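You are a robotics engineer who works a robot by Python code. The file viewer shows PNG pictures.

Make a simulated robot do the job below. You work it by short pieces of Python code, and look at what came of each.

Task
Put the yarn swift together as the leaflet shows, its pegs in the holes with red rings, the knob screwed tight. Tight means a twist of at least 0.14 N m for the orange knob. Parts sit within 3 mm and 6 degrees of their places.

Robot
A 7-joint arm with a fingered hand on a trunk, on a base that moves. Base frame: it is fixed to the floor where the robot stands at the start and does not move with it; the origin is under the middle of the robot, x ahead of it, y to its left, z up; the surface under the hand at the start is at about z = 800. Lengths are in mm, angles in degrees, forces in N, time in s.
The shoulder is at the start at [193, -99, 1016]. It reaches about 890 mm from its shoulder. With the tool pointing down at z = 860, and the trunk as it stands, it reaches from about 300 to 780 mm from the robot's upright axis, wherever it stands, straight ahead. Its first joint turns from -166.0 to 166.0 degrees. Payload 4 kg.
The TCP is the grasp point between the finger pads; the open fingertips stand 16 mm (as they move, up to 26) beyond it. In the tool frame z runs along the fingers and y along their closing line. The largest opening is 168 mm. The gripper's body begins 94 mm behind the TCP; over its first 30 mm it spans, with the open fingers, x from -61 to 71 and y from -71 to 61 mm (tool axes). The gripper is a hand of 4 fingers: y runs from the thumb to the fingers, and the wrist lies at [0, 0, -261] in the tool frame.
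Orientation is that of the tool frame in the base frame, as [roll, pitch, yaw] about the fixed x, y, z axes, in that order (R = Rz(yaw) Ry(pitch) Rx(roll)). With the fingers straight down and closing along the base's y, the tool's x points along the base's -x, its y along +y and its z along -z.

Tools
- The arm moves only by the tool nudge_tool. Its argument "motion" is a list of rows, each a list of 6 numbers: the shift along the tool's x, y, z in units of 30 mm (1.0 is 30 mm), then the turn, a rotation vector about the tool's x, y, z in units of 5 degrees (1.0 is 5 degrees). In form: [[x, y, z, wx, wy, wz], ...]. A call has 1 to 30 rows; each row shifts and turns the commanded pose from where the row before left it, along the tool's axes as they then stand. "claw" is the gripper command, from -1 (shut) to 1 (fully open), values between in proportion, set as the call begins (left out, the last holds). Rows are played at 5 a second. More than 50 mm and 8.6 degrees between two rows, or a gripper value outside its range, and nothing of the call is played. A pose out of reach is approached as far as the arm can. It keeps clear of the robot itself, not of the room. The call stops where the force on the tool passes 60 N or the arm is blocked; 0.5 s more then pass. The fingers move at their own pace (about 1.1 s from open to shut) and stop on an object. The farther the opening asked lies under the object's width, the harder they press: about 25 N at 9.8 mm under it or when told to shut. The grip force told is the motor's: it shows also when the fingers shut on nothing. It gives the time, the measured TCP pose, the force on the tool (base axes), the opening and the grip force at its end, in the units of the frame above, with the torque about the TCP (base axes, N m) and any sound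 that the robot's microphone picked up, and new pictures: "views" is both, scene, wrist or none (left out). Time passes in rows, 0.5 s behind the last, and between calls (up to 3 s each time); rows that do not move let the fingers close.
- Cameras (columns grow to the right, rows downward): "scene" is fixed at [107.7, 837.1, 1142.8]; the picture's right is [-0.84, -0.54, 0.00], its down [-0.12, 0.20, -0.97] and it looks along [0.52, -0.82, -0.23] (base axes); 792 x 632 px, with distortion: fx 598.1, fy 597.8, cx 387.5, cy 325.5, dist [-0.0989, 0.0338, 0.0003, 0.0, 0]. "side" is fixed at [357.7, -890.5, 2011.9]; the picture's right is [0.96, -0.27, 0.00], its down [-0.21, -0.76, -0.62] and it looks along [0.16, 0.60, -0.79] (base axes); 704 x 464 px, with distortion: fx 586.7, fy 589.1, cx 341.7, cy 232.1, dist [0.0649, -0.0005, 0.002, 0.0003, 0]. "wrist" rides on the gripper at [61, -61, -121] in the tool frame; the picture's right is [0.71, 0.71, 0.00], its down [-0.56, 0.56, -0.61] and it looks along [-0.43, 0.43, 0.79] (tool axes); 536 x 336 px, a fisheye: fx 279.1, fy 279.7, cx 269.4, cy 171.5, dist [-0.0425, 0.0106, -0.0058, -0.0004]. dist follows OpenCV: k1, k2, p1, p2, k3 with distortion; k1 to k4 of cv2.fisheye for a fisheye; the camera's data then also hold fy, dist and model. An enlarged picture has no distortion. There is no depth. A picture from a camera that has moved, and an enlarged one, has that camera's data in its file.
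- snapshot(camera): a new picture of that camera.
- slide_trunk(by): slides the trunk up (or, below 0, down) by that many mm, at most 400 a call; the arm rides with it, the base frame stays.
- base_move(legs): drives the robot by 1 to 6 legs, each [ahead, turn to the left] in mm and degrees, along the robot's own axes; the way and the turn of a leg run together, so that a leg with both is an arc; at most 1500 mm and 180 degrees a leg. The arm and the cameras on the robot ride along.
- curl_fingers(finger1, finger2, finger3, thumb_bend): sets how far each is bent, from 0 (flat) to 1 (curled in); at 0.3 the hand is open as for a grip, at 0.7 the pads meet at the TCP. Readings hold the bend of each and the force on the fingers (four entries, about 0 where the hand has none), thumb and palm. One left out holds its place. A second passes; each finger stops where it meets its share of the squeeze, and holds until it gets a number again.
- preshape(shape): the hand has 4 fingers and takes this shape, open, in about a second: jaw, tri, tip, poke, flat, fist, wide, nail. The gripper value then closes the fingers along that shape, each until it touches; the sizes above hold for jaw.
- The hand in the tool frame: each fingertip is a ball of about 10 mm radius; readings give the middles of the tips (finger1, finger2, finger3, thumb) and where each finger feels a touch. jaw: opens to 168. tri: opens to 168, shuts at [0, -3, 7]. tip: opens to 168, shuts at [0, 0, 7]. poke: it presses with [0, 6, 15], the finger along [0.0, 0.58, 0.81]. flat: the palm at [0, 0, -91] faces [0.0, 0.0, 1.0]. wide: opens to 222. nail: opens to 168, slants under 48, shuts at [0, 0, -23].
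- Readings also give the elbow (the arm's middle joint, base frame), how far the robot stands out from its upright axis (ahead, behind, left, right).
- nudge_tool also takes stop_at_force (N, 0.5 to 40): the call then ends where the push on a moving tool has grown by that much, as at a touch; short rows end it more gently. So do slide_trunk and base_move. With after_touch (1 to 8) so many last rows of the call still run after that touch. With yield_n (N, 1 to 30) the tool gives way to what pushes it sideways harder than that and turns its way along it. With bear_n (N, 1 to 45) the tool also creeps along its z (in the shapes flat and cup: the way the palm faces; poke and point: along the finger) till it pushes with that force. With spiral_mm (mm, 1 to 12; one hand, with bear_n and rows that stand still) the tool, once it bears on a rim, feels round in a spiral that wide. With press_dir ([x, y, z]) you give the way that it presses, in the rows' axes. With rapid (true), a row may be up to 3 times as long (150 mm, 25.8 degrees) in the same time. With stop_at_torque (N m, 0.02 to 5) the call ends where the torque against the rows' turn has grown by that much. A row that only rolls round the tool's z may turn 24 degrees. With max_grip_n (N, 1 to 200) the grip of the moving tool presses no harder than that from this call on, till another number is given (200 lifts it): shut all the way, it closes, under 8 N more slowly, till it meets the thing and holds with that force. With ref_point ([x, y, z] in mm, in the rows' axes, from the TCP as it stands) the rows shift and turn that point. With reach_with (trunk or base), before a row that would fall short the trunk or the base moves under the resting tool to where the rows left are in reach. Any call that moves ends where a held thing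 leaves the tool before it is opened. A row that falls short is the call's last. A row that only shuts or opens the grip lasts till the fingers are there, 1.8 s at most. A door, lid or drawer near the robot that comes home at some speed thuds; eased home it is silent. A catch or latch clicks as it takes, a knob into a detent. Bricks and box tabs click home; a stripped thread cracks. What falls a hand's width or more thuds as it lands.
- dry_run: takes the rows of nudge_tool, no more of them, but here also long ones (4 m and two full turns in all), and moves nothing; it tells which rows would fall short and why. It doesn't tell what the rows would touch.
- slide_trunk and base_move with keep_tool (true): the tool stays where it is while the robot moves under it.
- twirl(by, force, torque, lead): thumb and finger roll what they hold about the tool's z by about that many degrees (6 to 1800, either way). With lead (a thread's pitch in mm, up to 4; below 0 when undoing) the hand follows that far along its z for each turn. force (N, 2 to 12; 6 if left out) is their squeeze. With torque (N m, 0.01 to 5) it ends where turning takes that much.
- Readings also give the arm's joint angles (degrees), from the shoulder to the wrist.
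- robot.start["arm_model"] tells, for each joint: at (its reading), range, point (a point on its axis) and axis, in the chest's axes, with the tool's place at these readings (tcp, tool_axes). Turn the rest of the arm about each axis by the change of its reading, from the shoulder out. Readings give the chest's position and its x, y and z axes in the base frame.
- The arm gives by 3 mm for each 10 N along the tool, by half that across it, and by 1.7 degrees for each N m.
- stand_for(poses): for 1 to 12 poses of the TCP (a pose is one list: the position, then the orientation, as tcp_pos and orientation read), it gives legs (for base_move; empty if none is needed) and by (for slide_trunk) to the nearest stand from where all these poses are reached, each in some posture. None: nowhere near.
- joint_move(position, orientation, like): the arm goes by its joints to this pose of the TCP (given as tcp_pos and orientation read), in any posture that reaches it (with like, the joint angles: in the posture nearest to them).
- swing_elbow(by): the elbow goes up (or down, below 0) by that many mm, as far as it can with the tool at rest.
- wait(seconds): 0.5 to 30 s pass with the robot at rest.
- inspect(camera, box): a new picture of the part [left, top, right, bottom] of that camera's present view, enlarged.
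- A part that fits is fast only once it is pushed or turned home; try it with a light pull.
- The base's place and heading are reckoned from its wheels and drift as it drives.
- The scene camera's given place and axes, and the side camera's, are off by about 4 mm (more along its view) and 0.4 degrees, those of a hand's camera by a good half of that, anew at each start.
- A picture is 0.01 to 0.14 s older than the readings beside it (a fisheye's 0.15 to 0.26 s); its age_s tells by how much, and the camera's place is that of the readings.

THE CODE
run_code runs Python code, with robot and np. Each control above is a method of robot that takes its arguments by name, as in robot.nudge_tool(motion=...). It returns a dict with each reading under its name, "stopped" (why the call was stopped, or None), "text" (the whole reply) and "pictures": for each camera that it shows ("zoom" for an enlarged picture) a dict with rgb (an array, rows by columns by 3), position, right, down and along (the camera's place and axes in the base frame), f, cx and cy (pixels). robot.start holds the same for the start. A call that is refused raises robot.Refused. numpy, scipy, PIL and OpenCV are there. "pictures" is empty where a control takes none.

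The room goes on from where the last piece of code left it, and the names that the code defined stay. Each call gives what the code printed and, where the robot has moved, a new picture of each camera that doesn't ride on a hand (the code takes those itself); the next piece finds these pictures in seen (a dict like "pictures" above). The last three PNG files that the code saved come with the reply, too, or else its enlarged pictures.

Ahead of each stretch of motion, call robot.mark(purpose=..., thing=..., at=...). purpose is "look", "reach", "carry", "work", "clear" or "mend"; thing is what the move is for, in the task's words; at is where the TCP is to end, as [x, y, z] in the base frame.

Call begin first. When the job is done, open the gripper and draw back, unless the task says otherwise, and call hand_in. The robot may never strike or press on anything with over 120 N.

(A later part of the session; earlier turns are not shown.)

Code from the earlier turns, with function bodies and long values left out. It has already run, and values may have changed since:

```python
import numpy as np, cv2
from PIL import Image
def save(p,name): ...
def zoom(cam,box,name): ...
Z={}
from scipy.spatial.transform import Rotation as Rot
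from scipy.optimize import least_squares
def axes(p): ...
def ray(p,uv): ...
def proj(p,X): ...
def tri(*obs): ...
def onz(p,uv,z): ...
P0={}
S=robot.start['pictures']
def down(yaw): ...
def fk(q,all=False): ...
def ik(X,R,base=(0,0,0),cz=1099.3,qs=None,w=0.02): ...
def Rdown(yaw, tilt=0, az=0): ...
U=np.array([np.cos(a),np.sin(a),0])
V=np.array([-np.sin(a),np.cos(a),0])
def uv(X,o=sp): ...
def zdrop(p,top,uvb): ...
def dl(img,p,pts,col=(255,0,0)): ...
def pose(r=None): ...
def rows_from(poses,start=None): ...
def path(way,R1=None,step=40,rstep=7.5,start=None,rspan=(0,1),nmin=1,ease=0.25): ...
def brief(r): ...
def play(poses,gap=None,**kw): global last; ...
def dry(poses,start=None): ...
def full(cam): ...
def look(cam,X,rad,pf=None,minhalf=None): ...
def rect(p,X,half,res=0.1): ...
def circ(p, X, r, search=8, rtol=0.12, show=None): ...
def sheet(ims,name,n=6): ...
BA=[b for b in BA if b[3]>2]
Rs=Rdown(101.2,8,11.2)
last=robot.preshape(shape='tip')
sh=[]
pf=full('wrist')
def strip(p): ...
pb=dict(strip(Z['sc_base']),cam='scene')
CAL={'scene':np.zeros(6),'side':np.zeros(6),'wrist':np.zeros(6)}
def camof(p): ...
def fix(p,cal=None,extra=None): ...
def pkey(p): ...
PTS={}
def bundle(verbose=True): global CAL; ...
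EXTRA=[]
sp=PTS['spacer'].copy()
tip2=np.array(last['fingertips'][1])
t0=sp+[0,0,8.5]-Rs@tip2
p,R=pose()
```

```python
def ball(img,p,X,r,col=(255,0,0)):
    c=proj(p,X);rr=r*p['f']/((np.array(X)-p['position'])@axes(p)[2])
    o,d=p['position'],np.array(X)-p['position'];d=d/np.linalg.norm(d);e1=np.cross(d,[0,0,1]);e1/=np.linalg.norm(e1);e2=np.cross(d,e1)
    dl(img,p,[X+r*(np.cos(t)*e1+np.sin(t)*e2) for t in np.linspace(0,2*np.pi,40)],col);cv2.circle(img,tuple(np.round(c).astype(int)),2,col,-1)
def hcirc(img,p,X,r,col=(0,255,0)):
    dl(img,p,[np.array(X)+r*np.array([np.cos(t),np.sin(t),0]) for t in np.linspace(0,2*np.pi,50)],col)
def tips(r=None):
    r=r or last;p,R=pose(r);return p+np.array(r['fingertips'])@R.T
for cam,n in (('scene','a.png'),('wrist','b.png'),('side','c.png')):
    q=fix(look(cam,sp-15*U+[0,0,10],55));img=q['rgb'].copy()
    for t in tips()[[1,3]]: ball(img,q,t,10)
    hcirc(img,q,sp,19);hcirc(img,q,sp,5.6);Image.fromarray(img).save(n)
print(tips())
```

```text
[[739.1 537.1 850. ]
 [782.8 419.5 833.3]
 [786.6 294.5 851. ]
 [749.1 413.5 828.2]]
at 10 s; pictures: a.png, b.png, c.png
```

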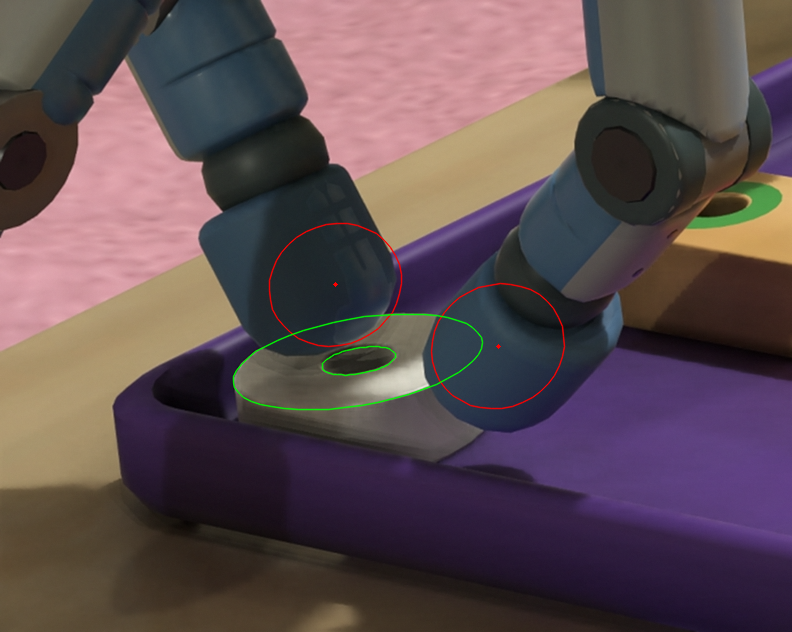

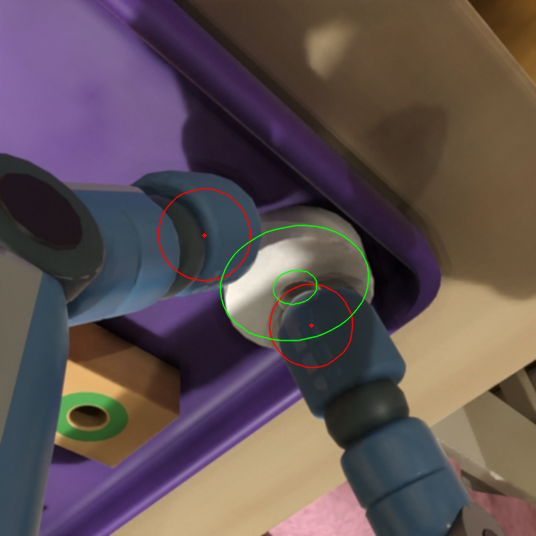

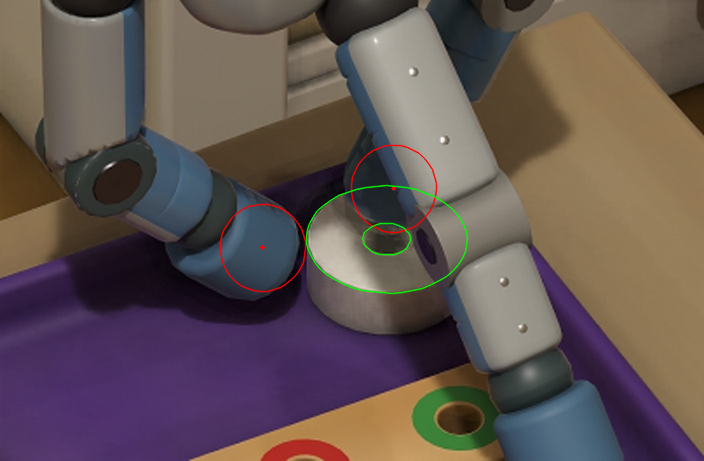

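```python
p,R=pose()
end=p-49*U-14*V
robot.mark(purpose='work',thing='white spacer',at=[float(x) for x in end])
pp=[(p,R)]*3+path([p-20*U-7*V,end],R,step=8)
play(pp,bear_n=4,press_dir=[float(x) for x in R.T@[0,0,-1]])
print(tips())
c=sp-49*U-14*V
save(look('scene',c,70),'a.png');save(look('wrist',c,60),'b.png');save(look('side',c,70),'c.png')
```

```text
{'stopped': None, 'clock': 12.8, 'tcp_pos': [721.2, 392.7, 835.0], 'orientation': [171.4, 0.1, 100.9], 'ft_force': [0.5, 1.2, 2.9], 'torque': [0.05, -0.07, 0.02], 'finger_gap': 14.7, 'grasp_force': 0.1, 'finger forces': [0.0, 3.5, 0.1, 0.0, 0.0, 0.1], 'fingertips': [[123.9, -0.5, -12.9], [0.2, 16.3, 6.6], [-123.3, -0.1, -13.4], [0.7, -17.3, 6.9]], 'joint angles': [-23.9, 2.9, 55.1, 68.5, 4.9, 48.3, 18.5]}
  >> ['touch: [-, [3.9, 16.0, 17.1], -, -]', "joints allow a turn about the tool's z of: [160.0, -190.0]"]
[[695.4 513.9 847.5]
 [738.  396.1 830.9]
 [742.4 271.2 848.4]
 [705.3 390.3 825.6]]
at 13 s; pictures: scene, side, a.png, b.png, c.png
```

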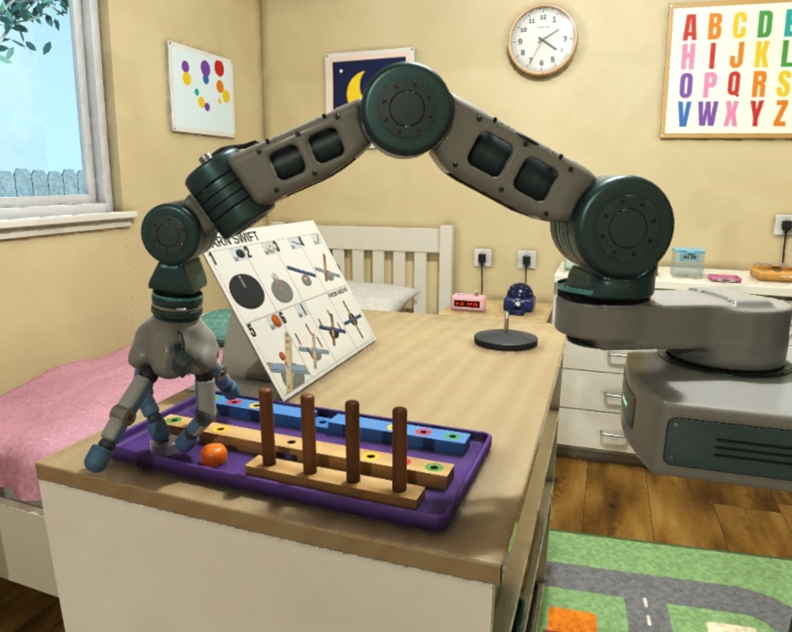

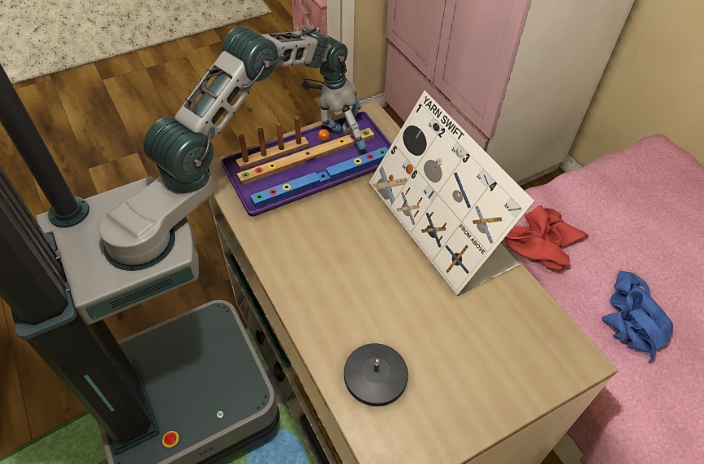

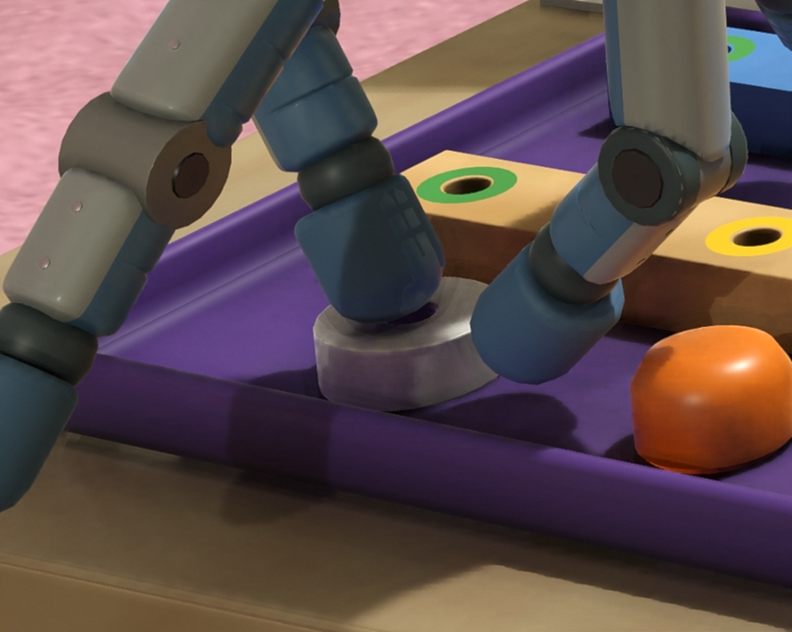

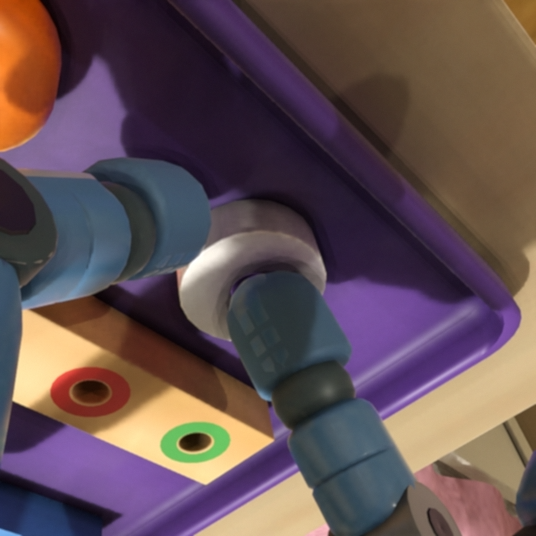

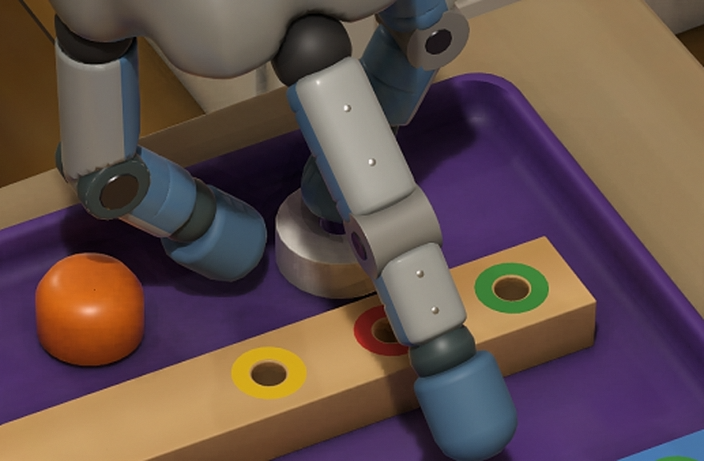

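```python
sh=[];c=np.array([736,395,819.8]);ob=[]
for cam in ('scene','wrist','side'):
    q=fix(look(cam,c,45));C,rr,s_,px=circ(q,c,18.8,search=6,rtol=.015,show=sh);print(cam,C,rr,s_)
pf=full('wrist')
for k in ('w_r_far','w_g_far'):
    p=look('wrist',PTS[k],35,pf);C,rr,s_,px=circ(fix(p),PTS[k],10.85,search=4,rtol=.04,show=sh);print(k,C-PTS[k],rr,s_);BA.append((k,strip(p),px,s_))
sheet(sh,'a.png',5)
for t in (0,1.5,3): dry([(np.array([736,395,845.]),Rdown(101.2,t,25)),(np.array([736,395,826.]),Rdown(101.2,t,25))])
```

```text
scene [737.3 395.8 819.8] 19.06893061874553 2.7667460646187845
wrist [739.4 394.6 819.8] 19.007773728470138 4.324017583382987
side [737.7 395.1 819.8] 18.646885322314063 2.618914155707967
w_r_far [ 0.8 -1.4  0. ] 10.928965911953828 3.988464379037294
w_g_far [ 1.1 -1.3  0. ] 10.96216392091396 5.3834448488813385
every row is in reach
fingertips at the last pose, as now bent (base frame): [[710.0, 516.0, 837.0], [750.0, 398.0, 818.0], [759.0, 273.0, 837.0], [718.0, 391.0, 817.0]]
every row is in reach
fingertips at the last pose, as now bent (base frame): [[710.0, 516.0, 838.0], [750.0, 398.0, 818.0], [759.0, 273.0, 836.0], [718.0, 392.0, 817.0]]
every row is in reach
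fingertips at the last pose, as now bent (base frame): [[709.0, 516.0, 838.0], [750.0, 398.0, 819.0], [758.0, 273.0, 835.0], [718.0, 392.0, 816.0]]
at 13 s; pictures: scene, side, a.png
```

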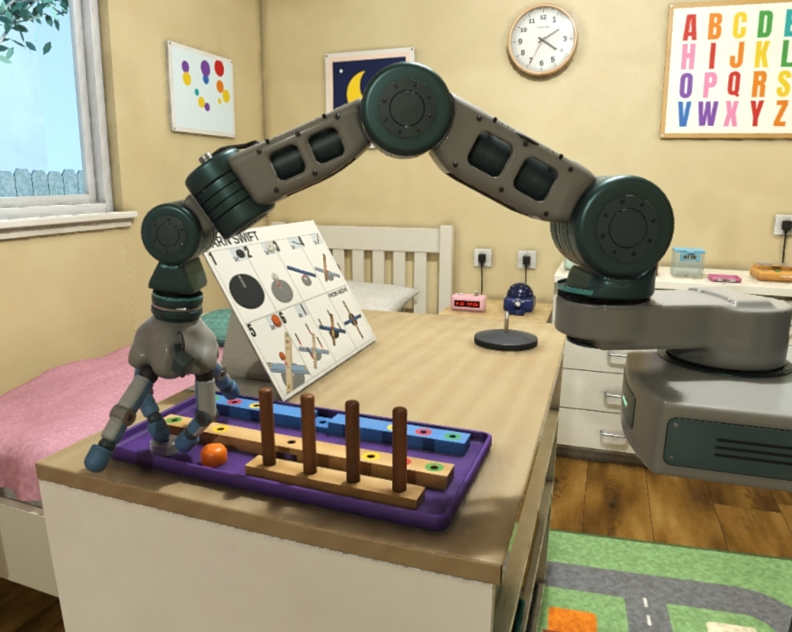

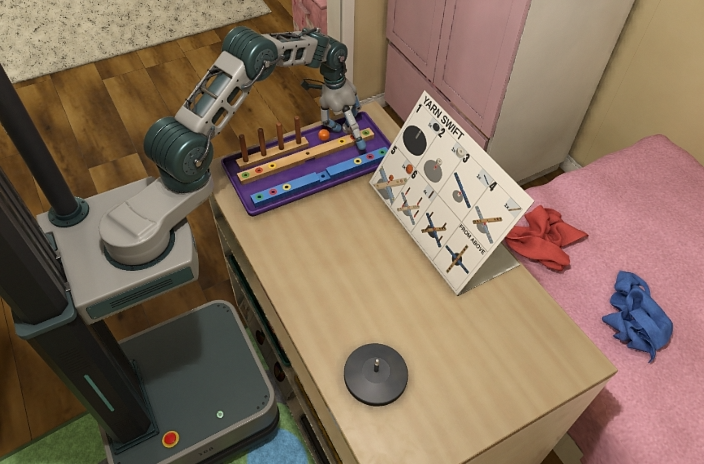

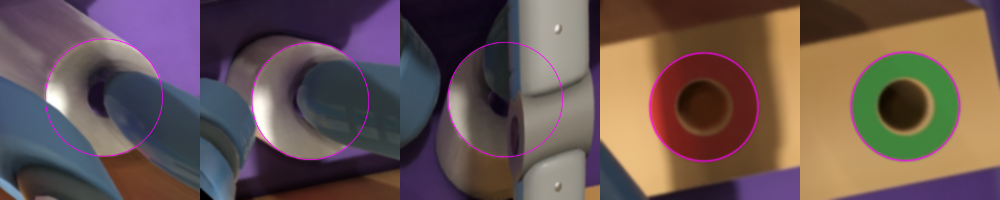

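```python
sp2=np.array([738,395.6,819.8]);Rv=Rdown(101.2)
robot.mark(purpose='reach',thing='white spacer',at=[738,395.6,827])
p,R=pose()
play(path([p+[0,0,7],p+[5,1,11]],R,step=10,ease=.1))
play(path([[738.5,395.6,846]],Rv,step=10,rstep=4),gap=50)
print(tips())
q=fix(look('wrist',sp2,45));sh=[];print(circ(q,sp2,18.9,search=5,rtol=.015,show=sh)[:3]);save(q,'a.png')
q=fix(look('scene',sp2,60));print(circ(q,sp2,18.9,search=5,rtol=.015,show=sh)[:3]);save(q,'b.png')
```

```text
{'stopped': None, 'clock': 13.6, 'tcp_pos': [724.0, 392.3, 843.7], 'orientation': [171.9, 0.1, 100.9], 'ft_force': [0.6, -1.5, 0.2], 'torque': [0.03, -0.03, 0.0], 'finger_gap': 15.3, 'grasp_force': 0.1, 'finger forces': [0.0, 0.0, 0.1, 0.0, 0.0, 0.0], 'fingertips': [[123.9, -0.5, -12.9], [-0.6, 17.3, 5.3], [-123.3, -0.1, -13.4], [0.7, -17.3, 6.9]], 'joint angles': [-23.7, 2.7, 55.2, 66.1, 5.2, 51.1, 18.1]}
  >> ["joints allow a turn about the tool's z of: [160.0, -190.0]"]
{'stopped': None, 'clock': 14.7, 'tcp_pos': [739.1, 396.3, 847.0], 'orientation': [179.6, 0.1, 101.3], 'ft_force': [-0.3, 0.3, 0.8], 'torque': [0.0, -0.03, -0.04], 'finger_gap': 51.1, 'grasp_force': 0.1, 'finger forces': [0.1, 0.0, 0.1, 0.1, 0.1, 0.0], 'fingertips': [[123.9, -0.5, -12.9], [0.4, 34.1, 6.3], [-123.3, -0.1, -13.4], [-0.2, -34.8, 6.5]], 'joint angles': [-20.7, 1.6, 71.8, 33.3, 0.5, 74.6, 19.6]}
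  >> ["joints allow a turn about the tool's z of: [160.0, -210.0]"]
[[714.2 517.7 859.7]
 [772.5 403.4 840.9]
 [763.1 275.4 860.6]
 [705.1 389.3 840.3]]
(array([739.3, 394.6, 819.8]), np.float64(19.053190777333075), np.float64(7.711936106945434))
(array([737.3, 395.1, 819.8]), np.float64(18.893040050289486), np.float64(5.880418829085486))
at 15 s; pictures: scene, side, a.png, b.png
```

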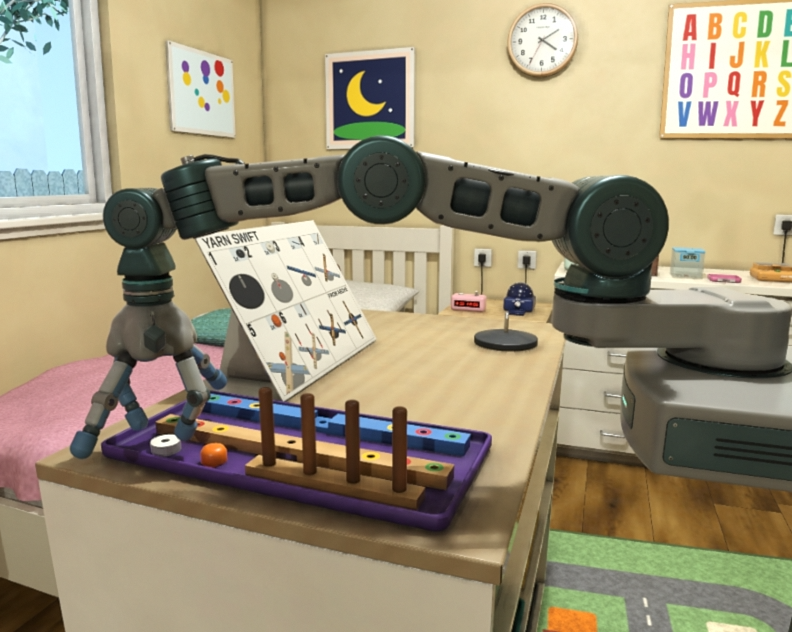

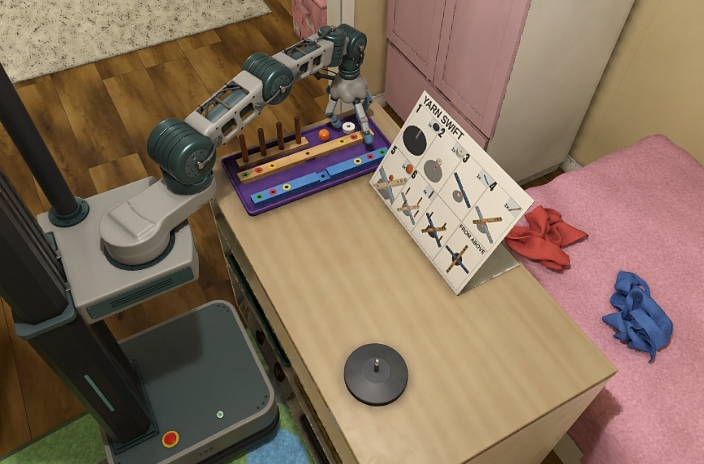

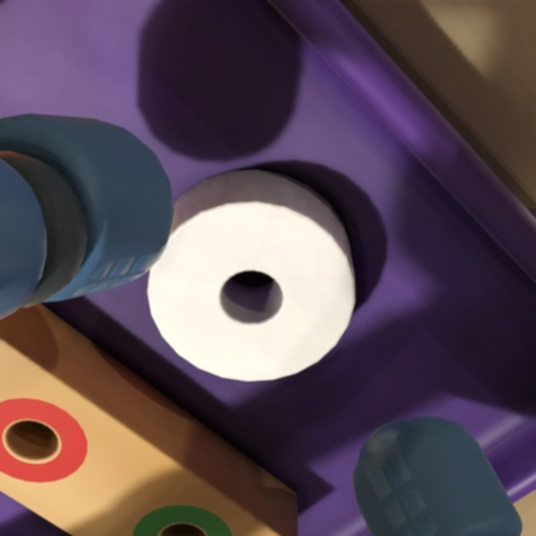

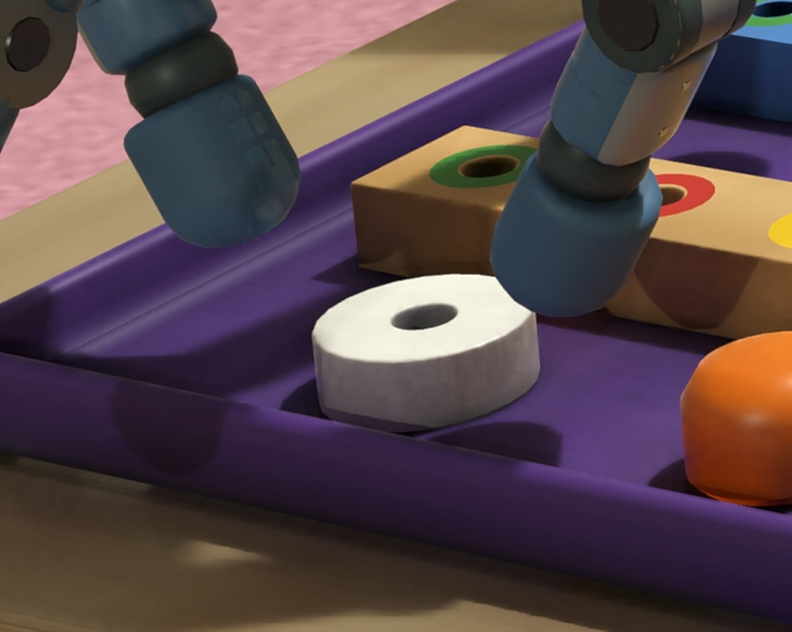

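```python
p,R=pose()
xy=p[:2]+[-0.2,-1.4]
play([(np.r_[xy,z],R) for z in (843,838,833,829.5,827,825,823.5,822,820.5,819)],stop_at_force=3)
print(tips())
save(look('scene',sp2,60),'a.png');save(look('wrist',sp2,45),'b.png')
```

```text
{'stopped': "stopped in row 9: the force on the tool changed by as much as was asked; the commanded pose now lies on the row's line, as far along as the tool got", 'clock': 17.0, 'tcp_pos': [739.9, 396.3, 825.8], 'orientation': [179.6, 0.0, 101.3], 'ft_force': [-0.5, 0.0, 0.3], 'torque': [0.03, 0.01, 0.0], 'finger_gap': 51.3, 'grasp_force': 0.1, 'finger forces': [0.0, 0.0, 0.0, 0.0, 0.1, 0.0], 'fingertips': [[123.9, -0.5, -12.9], [0.4, 34.1, 6.3], [-123.3, -0.1, -13.4], [-0.2, -34.8, 6.5]], 'joint angles': [-20.7, 1.5, 73.7, 33.8, 0.4, 72.1, 19.8]}
  >> ["joints allow a turn about the tool's z of: [160.0, -200.0]", "stopped in row 9: the force on the tool changed by as much as was asked; the commanded pose now lies on the row's line, as far along as the tool got"]
[[715.  517.7 838.7]
 [773.3 403.4 819.7]
 [763.9 275.4 839.2]
 [705.9 389.3 819.1]]
at 17 s; pictures: scene, side, a.png, b.png
```

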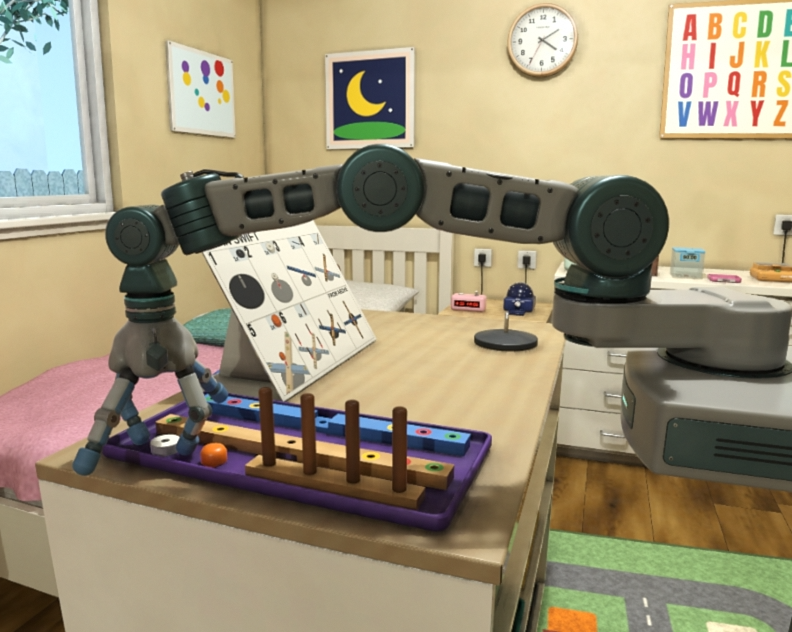

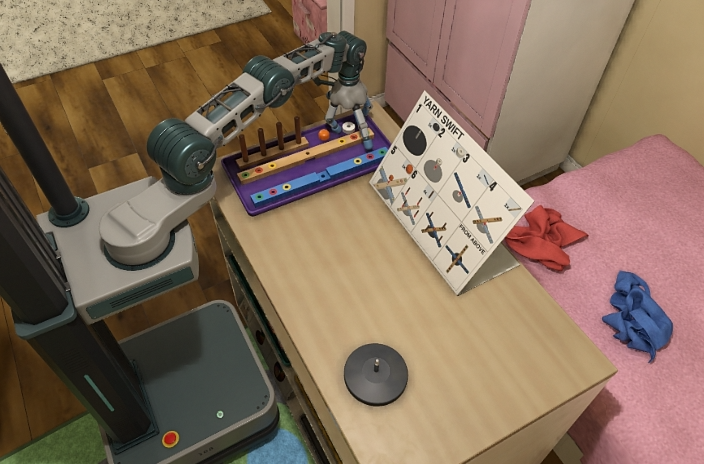

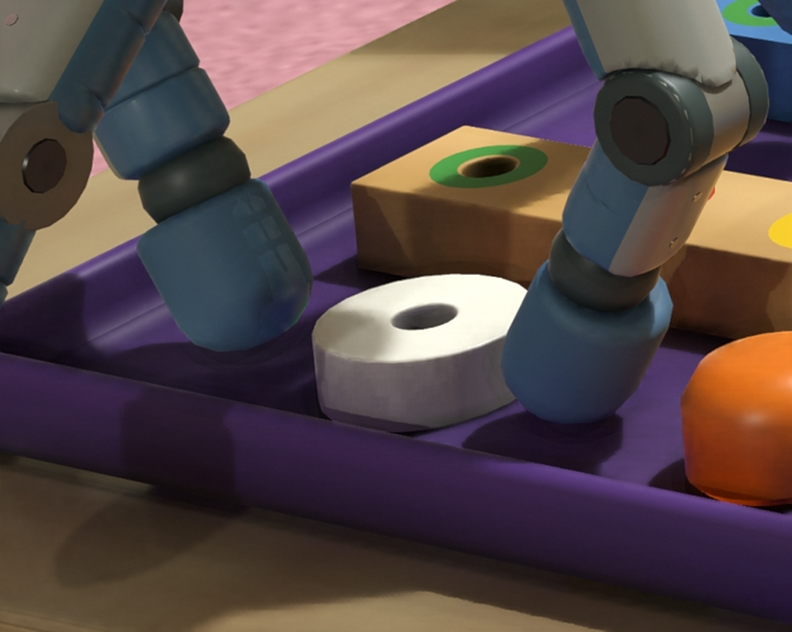

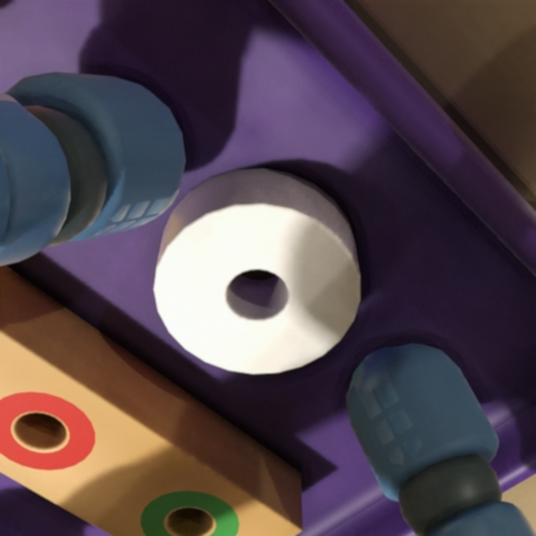

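```python
p,R=pose()
robot.mark(purpose='reach',thing='white spacer',at=[float(x) for x in p])
play([(p+[0,-0.6,-0.5],R)]*4,gap=0,max_grip_n=10)
print(tips())
save(look('scene',sp2,60),'a.png');save(look('wrist',sp2,45),'b.png')
```

```text
{'stopped': None, 'clock': 19.1, 'tcp_pos': [740.0, 394.7, 826.9], 'orientation': [179.6, 0.0, 101.3], 'ft_force': [-0.3, -0.8, 0.1], 'torque': [0.0, -0.02, -0.02], 'finger_gap': 35.7, 'grasp_force': 10.0, 'finger forces': [0.0, 8.7, 0.0, 0.0, 8.5, 0.0], 'fingertips': [[100.7, 0.6, 3.3], [0.4, 27.1, 5.8], [-106.0, 0.0, 0.5], [0.3, -24.6, 5.9]], 'joint angles': [-20.7, 1.6, 73.1, 34.9, 0.4, 71.5, 19.7]}
  >> ['mean force: [-0.1, -0.01, -0.14]', 'touch: [-, [-1.5, 20.1, 6.7], -, [-1.1, -17.6, 5.7]]', "joints allow a turn about the tool's z of: [160.0, -200.0]"]
[[720.9 493.6 823.6]
 [766.5 400.4 821.3]
 [760.8 290.8 826.4]
 [715.9 390.2 820.8]]
at 19 s; pictures: scene, side, a.png, b.png
```

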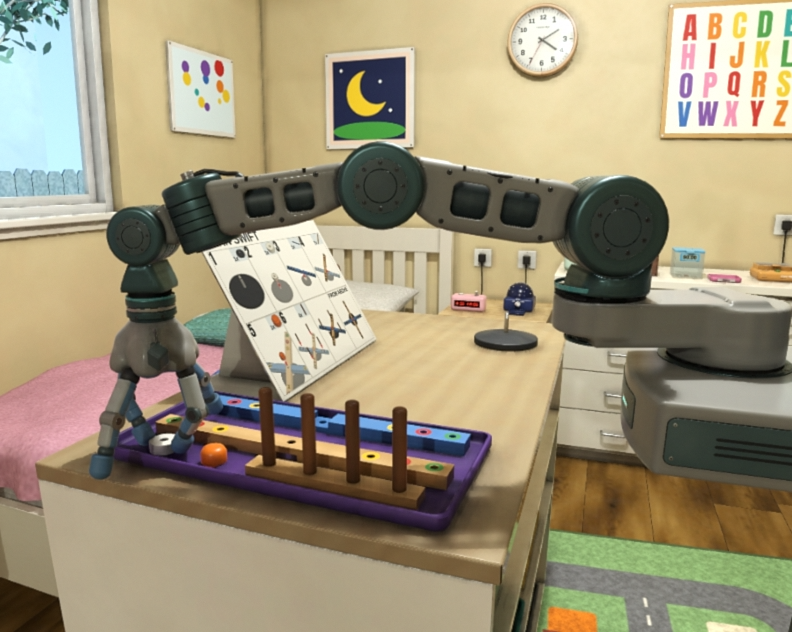

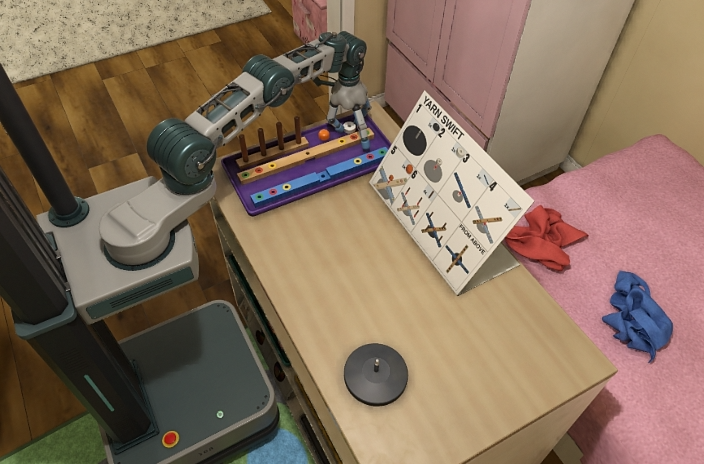

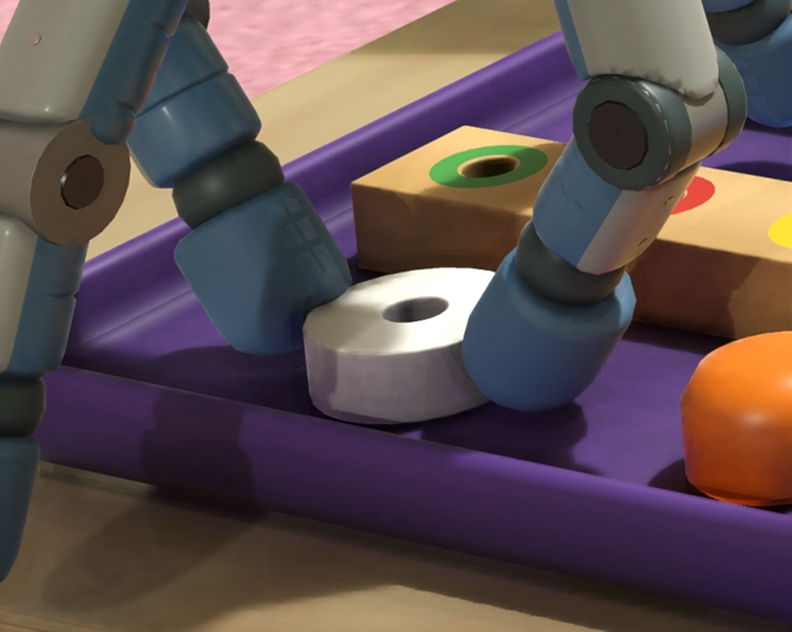

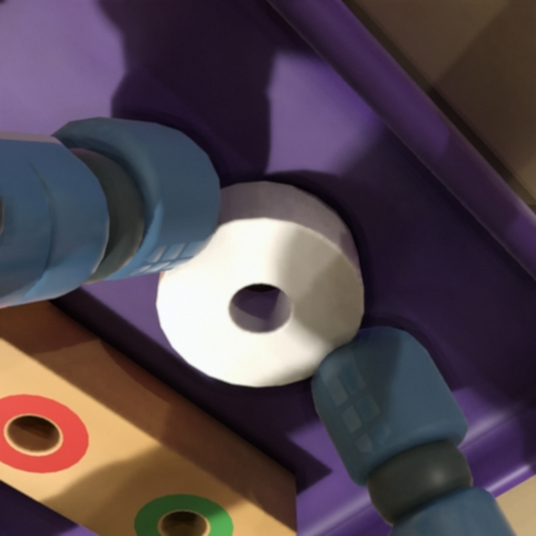

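```python
SPT=PTS['spindle_top'].copy()
p,R=pose();R66=Rdown(66)
way=[p+[-2,-1,35],[715,360,915],[660,230,960],[600,-30,965],[580,-280,960],[SPT[0],SPT[1],950]]
pp=path(way,R66,step=46,rspan=(0.08,0.9),ease=.2);print(len(pp));dry(pp)
robot.mark(purpose='carry',thing='white spacer',at=[float(SPT[0]),float(SPT[1]),846])
play(pp,views='wrist');save(last['pictures']['wrist'],'a.png')
p,R=pose()
Zw=look('wrist',(p+SPT)/2-[0,0,10],70);save(Zw,'b.png')
Zs=look('scene',(p+SPT)/2-[0,0,10],70);save(Zs,'c.png')
```

```text
24
every row is in reach
fingertips at the last pose, as now bent (base frame): [[619.0, -286.0, 947.0], [603.0, -389.0, 944.0], [535.0, -475.0, 951.0], [555.0, -368.0, 944.0]]
{'stopped': None, 'clock': 24.2, 'tcp_pos': [578.9, -376.5, 950.9], 'orientation': [-179.9, -0.2, 66.1], 'ft_force': [0.6, -0.4, -0.7], 'torque': [0.0, 0.03, 0.0], 'finger_gap': 35.8, 'grasp_force': 9.7, 'finger forces': [0.0, 8.2, 0.0, 0.0, 8.0, 0.0], 'fingertips': [[97.4, -0.3, 5.7], [0.4, 27.1, 5.8], [-97.9, 0.1, 4.8], [-0.4, -24.6, 5.8]], 'joint angles': [36.9, 23.4, 31.9, 83.8, -0.2, 64.5, -23.9]}
  >> ['touch: [-, [-1.6, 20.4, 5.3], -, [-1.3, -17.2, 6.2]]', "joints allow a turn about the tool's z of: [200.0, -160.0]"]
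at 24 s; pictures: scene, side, a.png, b.png, c.png
```

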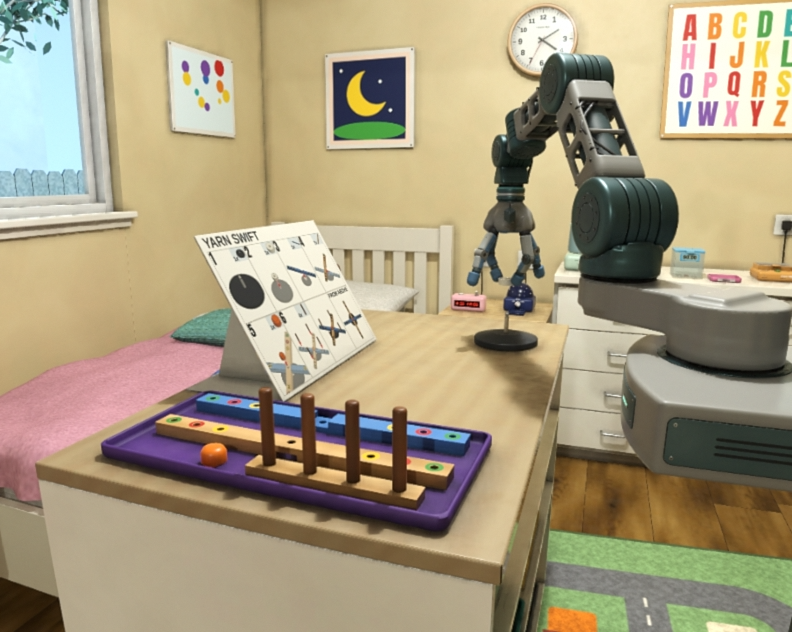

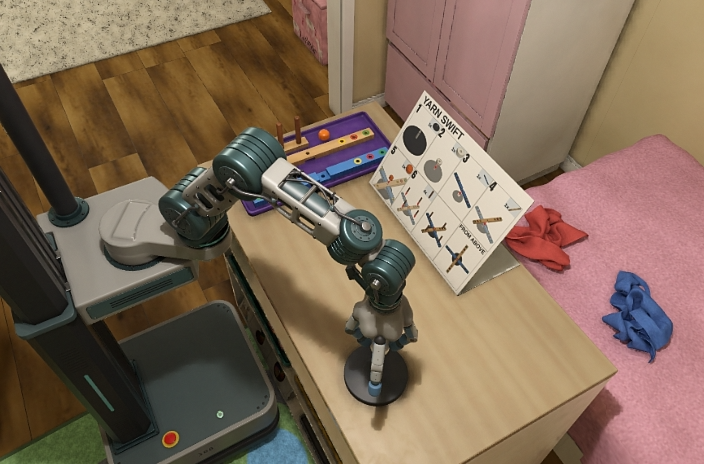

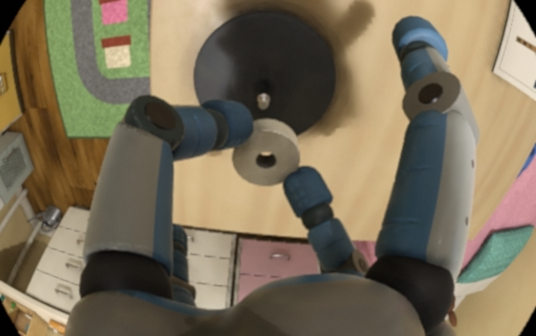

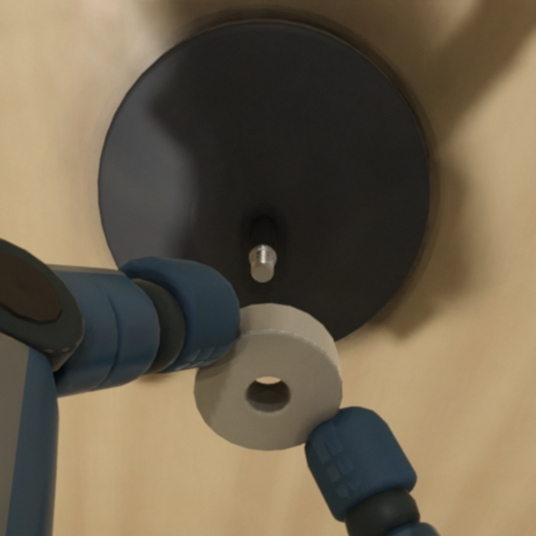

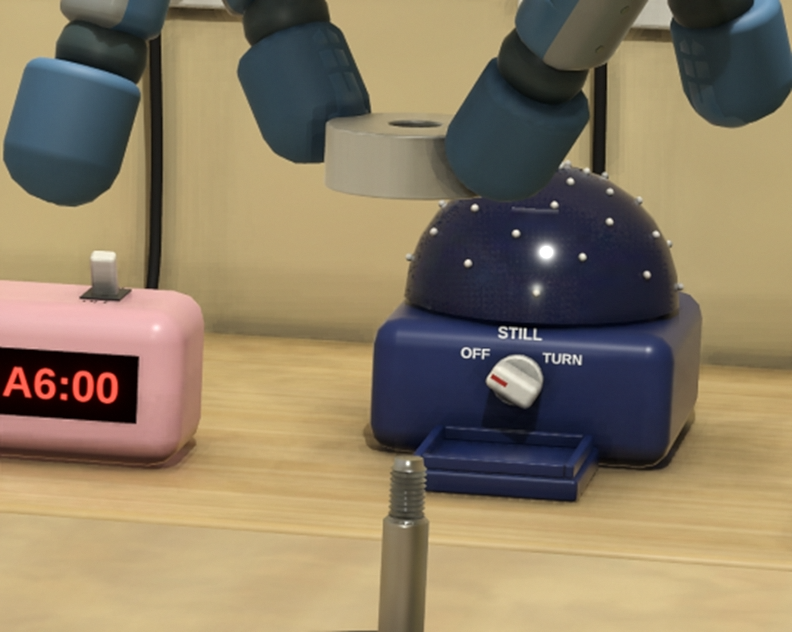

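```python
pf=full('wrist');sh=[]
p,R=pose()
pw=look('wrist',SPT,25,pf);save(pw,'a.png')
C,rr,s_,px=circ(fix(pw),SPT,3.0,search=4,rtol=.1,show=sh);print('spindle',C,rr,s_,px)
Xh=p+R@[0,1.3,7]
ph=look('wrist',Xh,30,pf);C2,r2,s2,px2=circ(fix(ph),Xh,19,search=4,rtol=.03,show=sh);print('spacer',C2,r2,s2,px2)
C3,r3,s3,px3=circ(fix(ph),Xh,5.6,search=4,rtol=.08,show=sh);print('hole',C3,r3,s3,px3)
X,e=tri((fix(ph),px3),(fix(Zs),(415,123.5)));print(X,e,R.T@(X-p))
print(tri((fix(pw),px),(fix(Zs),(407.5,459))))
sheet(sh,'b.png',3)
```

```text
spindle [ 579.5 -373.4  872.5] 2.9208284079378704 5.238470896877235 [270.4 257.7]
spacer [ 582.9 -381.3  943.9] 19.33536277712559 3.640729474946061 [248.9 318.4]
hole [ 583.1 -381.2  943.9] 5.783838493337775 4.395845591531552 [250.5 318.7]
[ 581.8 -380.4  945.8] [0.9, 0.9] [-2.4  4.2  5.1]
(array([ 578. , -373.8,  873. ]), [1.5, 1.5])
at 24 s; pictures: a.png, b.png
```

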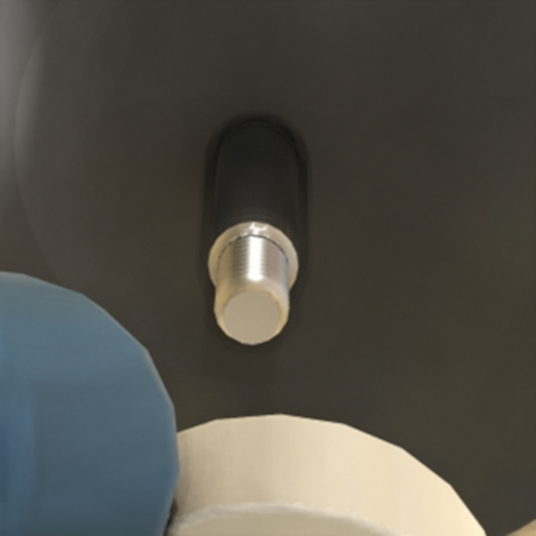

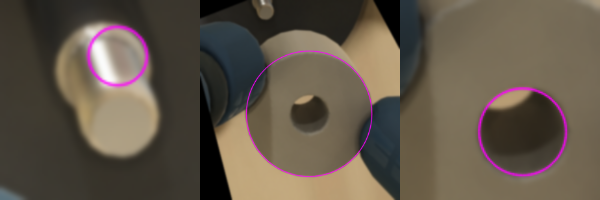

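```python
BA.append(('spindle_top',strip(pw),np.array([251,317.]),5))
BA.append(('spindle_sh',strip(pw),np.array([253.5,264.]),3));P0['spindle_sh']=SPT-[0,0,13]
BA.append(('spindle_sh',strip(Z['sp_scene']),np.array([412,408.]),3));BA.append(('spindle_sh',strip(Z['sp_side']),np.array([364,271.]),3))
P0['held1']=X
BA.append(('held1',strip(ph),px3,5));BA.append(('held1',strip(Zs),np.array([415,123.5]),5))
p1_,R1_=pose()
EXTRA=[lambda P:(P['spindle_sh']-P['spindle_top'])[:2]/.2, lambda P:[((R1_.T@(P['held1']-p1_))[1]-1.4)/.8], lambda P:[(P['spacer'][2]-819.8)/1]]
s=bundle()
print(R1_.T@(PTS['held1']-p1_), PTS['spindle_top']-PTS['held1'])
```

```text
cost 12.4 {'scene': [1.84, 0.29, -0.52, -0.13, 0.29, 0.15], 'side': [1.4, 1.98, -0.12, -0.02, -0.07, -0.05], 'wrist': [1.33, -1.7, -1.75, -0.14, -0.4, 0.19]} sd wrist [0.71, 0.87, 0.96, 0.1, 0.12, 0.09]
(np.float64(335.7), np.float64(135.3), np.float64(1260.8)) [-0.14, -0.06, -0.17, 0.0, 0.0, 0.03]
(np.float64(548.9), np.float64(-297.2), np.float64(1073.5)) [-0.35, 0.19, -0.18, 0.04, -0.02, -0.01]
(np.float64(632.2), np.float64(437.1), np.float64(943.6)) [0.12, 0.22, -0.21, 0.02, 0.01, 0.01]
(np.float64(670.7), np.float64(456.7), np.float64(991.8)) [0.24, -0.21, 0.71, -0.05, -0.01, 0.0]
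b_g_far [798.6 258.6 824.5] [0.7 0.7 0.9]
b_g_near [426.  183.8 824.5] [0.6 0.5 0.9]
b_r_far [759.4 250.7 824.5] [0.7 0.7 0.9]
b_r_near [465.3 191.7 824.5] [0.6 0.5 0.9]
held1 [ 580.4 -377.5  947.4] [0.6 0.8 1.2]
spacer [779.6 417.9 819.8] [0.8 0.8 0.9]
spindle_bot [ 578.3 -378.6  827.6] [0.6 0.7 1.2]
spindle_sh [ 578.3 -378.3  859.6] [0.6 0.7 1.2]
spindle_top [ 578.3 -378.3  873.6] [0.6 0.7 1.2]
w_c [590.3 311.6 824. ] [0.7 0.6 0.9]
w_g_far [776.5 349.2 824.4] [0.8 0.7 0.9]
w_g_near [404.  274.2 824.4] [0.6 0.6 0.9]
w_r_far [737.3 341.3 824.4] [0.7 0.7 0.9]
w_y_far [698.1 333.4 824.4] [0.7 0.7 0.9]
w_y_near [482.5 290.  824.4] [0.6 0.5 0.9]
[-0.3  1.8  3.5] [ -2.1  -0.8 -73.8]
at 24 s; pictures: none, as the robot has not moved
```

```python
SPT=PTS['spindle_top'].copy()
p,R=pose();hold=R.T@(PTS['held1']-p)
tgt=p+[-2.1,-0.8,-55]
play(path([tgt],R,step=25))
p,R=pose();Xh=p+R@hold;print('hole by readings',Xh-SPT)
Zs=fix(look('scene',SPT+[0,0,5],35));img=Zs['rgb'].copy();hcirc(img,Zs,Xh,5.6);hcirc(img,Zs,Xh,19);hcirc(img,Zs,SPT,3,(255,0,0));dl(img,Zs,[SPT,SPT+[0,0,30]]);Image.fromarray(img).save('a.png')
Zw=fix(look('wrist',SPT-[0,0,10],55));img=Zw['rgb'].copy();hcirc(img,Zw,Xh,5.6);hcirc(img,Zw,PTS['spindle_bot'],5.2,(255,0,0));hcirc(img,Zw,PTS['spindle_bot'],30,(255,0,0));Image.fromarray(img).save('b.png');save(Zw,'c.png')
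```

```text
{'stopped': None, 'clock': 25.3, 'tcp_pos': [577.0, -378.0, 894.5], 'orientation': [-179.9, -0.2, 66.0], 'ft_force': [1.1, -0.1, -1.0], 'torque': [0.0, 0.05, 0.02], 'finger_gap': 35.8, 'grasp_force': 10.4, 'finger forces': [0.0, 8.2, 0.1, 0.0, 8.0, 0.0], 'fingertips': [[97.4, -0.3, 5.7], [0.4, 27.1, 5.8], [-97.9, 0.1, 4.8], [-0.4, -24.6, 5.8]], 'joint angles': [36.5, 24.1, 36.9, 87.6, -0.1, 55.6, -24.3]}
  >> ['touch: [-, [-1.5, 20.3, 6.4], -, [-1.9, -16.0, 6.4]]', "joints allow a turn about the tool's z of: [200.0, -150.0]"]
hole by readings [ 0.2 -0.7 17.4]
at 25 s; pictures: scene, side, a.png, b.png, c.png
```

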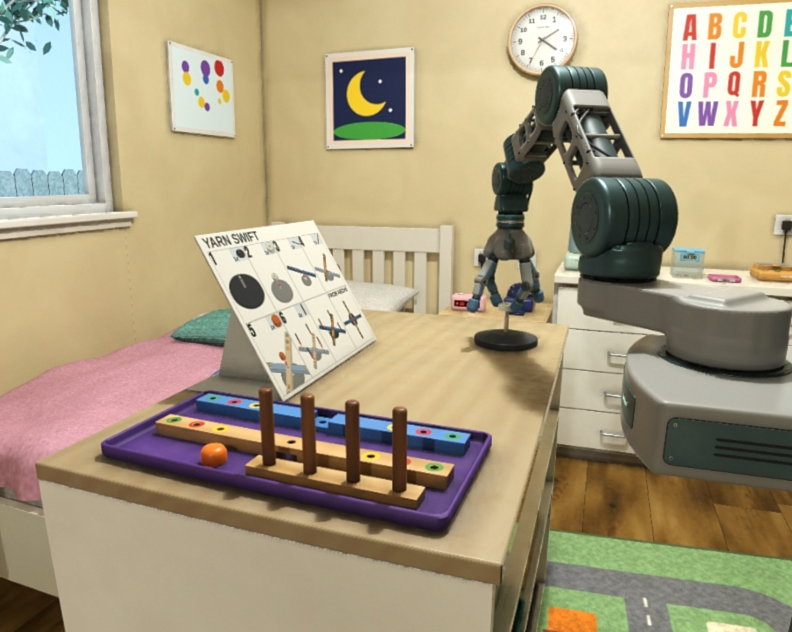

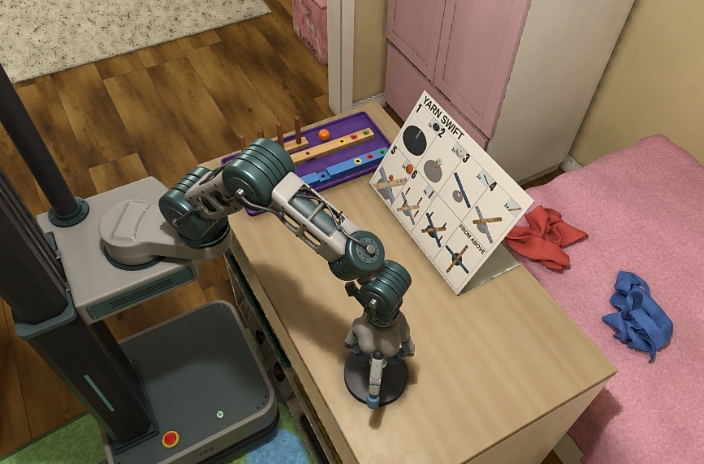

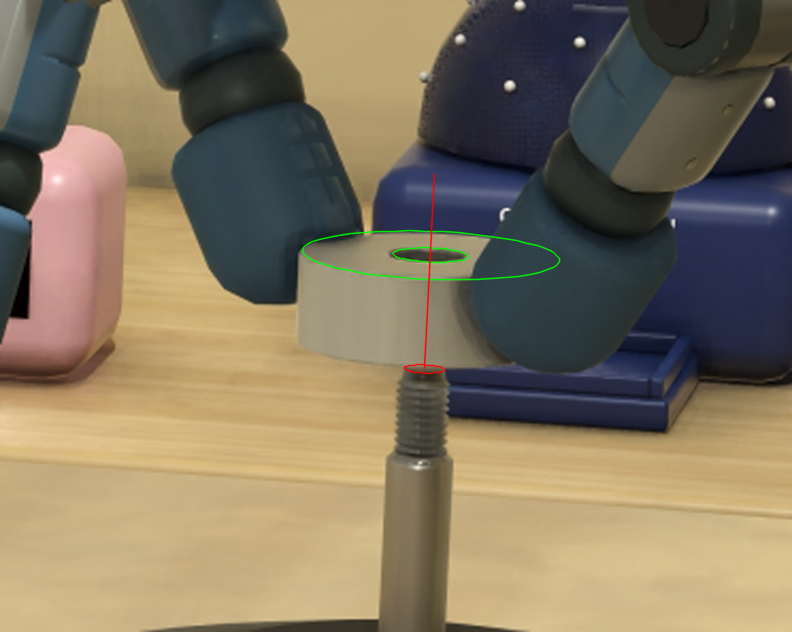

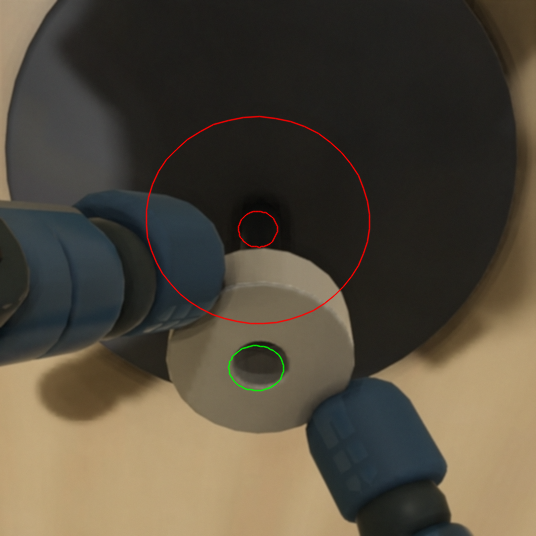

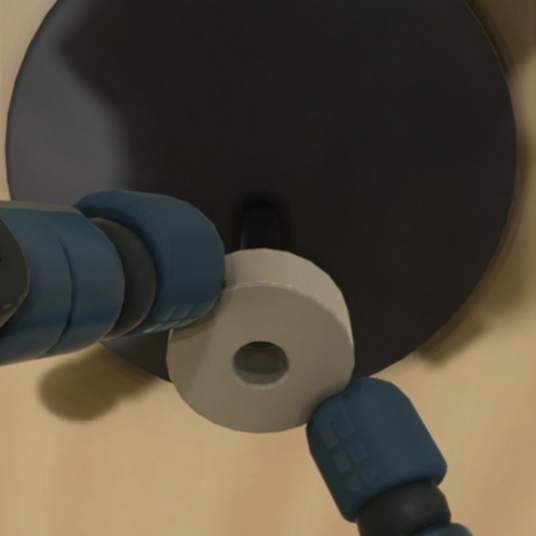

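```python
p,R=pose()
play([(p+[0,0,-d],R) for d in (2.5,5,8,12,16,20,25,30,35,40,44,47,49,51,53)],stop_at_force=4)
p,R=pose();print((p+R@hold)-PTS['spindle_bot'])
save(look('scene',SPT-[0,0,25],45),'a.png');save(look('wrist',p,45),'b.png')
```

```text
{'stopped': "stopped in row 7: the force on the tool changed by as much as was asked; the commanded pose now lies on the row's line, as far along as the tool got", 'clock': 27.1, 'tcp_pos': [575.1, -378.2, 882.8], 'orientation': [-179.9, -0.2, 66.1], 'ft_force': [1.1, 1.9, -0.6], 'torque': [0.0, 0.02, -0.01], 'finger_gap': 35.8, 'grasp_force': 9.7, 'finger forces': [0.0, 8.8, 0.0, 0.0, 8.4, 0.0], 'fingertips': [[97.4, -0.3, 5.7], [0.4, 27.1, 5.8], [-97.9, 0.1, 4.8], [-0.4, -24.6, 5.8]], 'joint angles': [36.5, 24.4, 37.8, 88.6, -0.2, 53.7, -24.6]}
  >> ['touch: [-, [-0.9, 20.9, 5.8], -, [-1.6, -17.4, 6.1]]', "joints allow a turn about the tool's z of: [200.0, -160.0]", "stopped in row 7: the force on the tool changed by as much as was asked; the commanded pose now lies on the row's line, as far along as the tool got"]
[-1.7 -0.6 51.7]
at 27 s; pictures: scene, side, a.png, b.png
```

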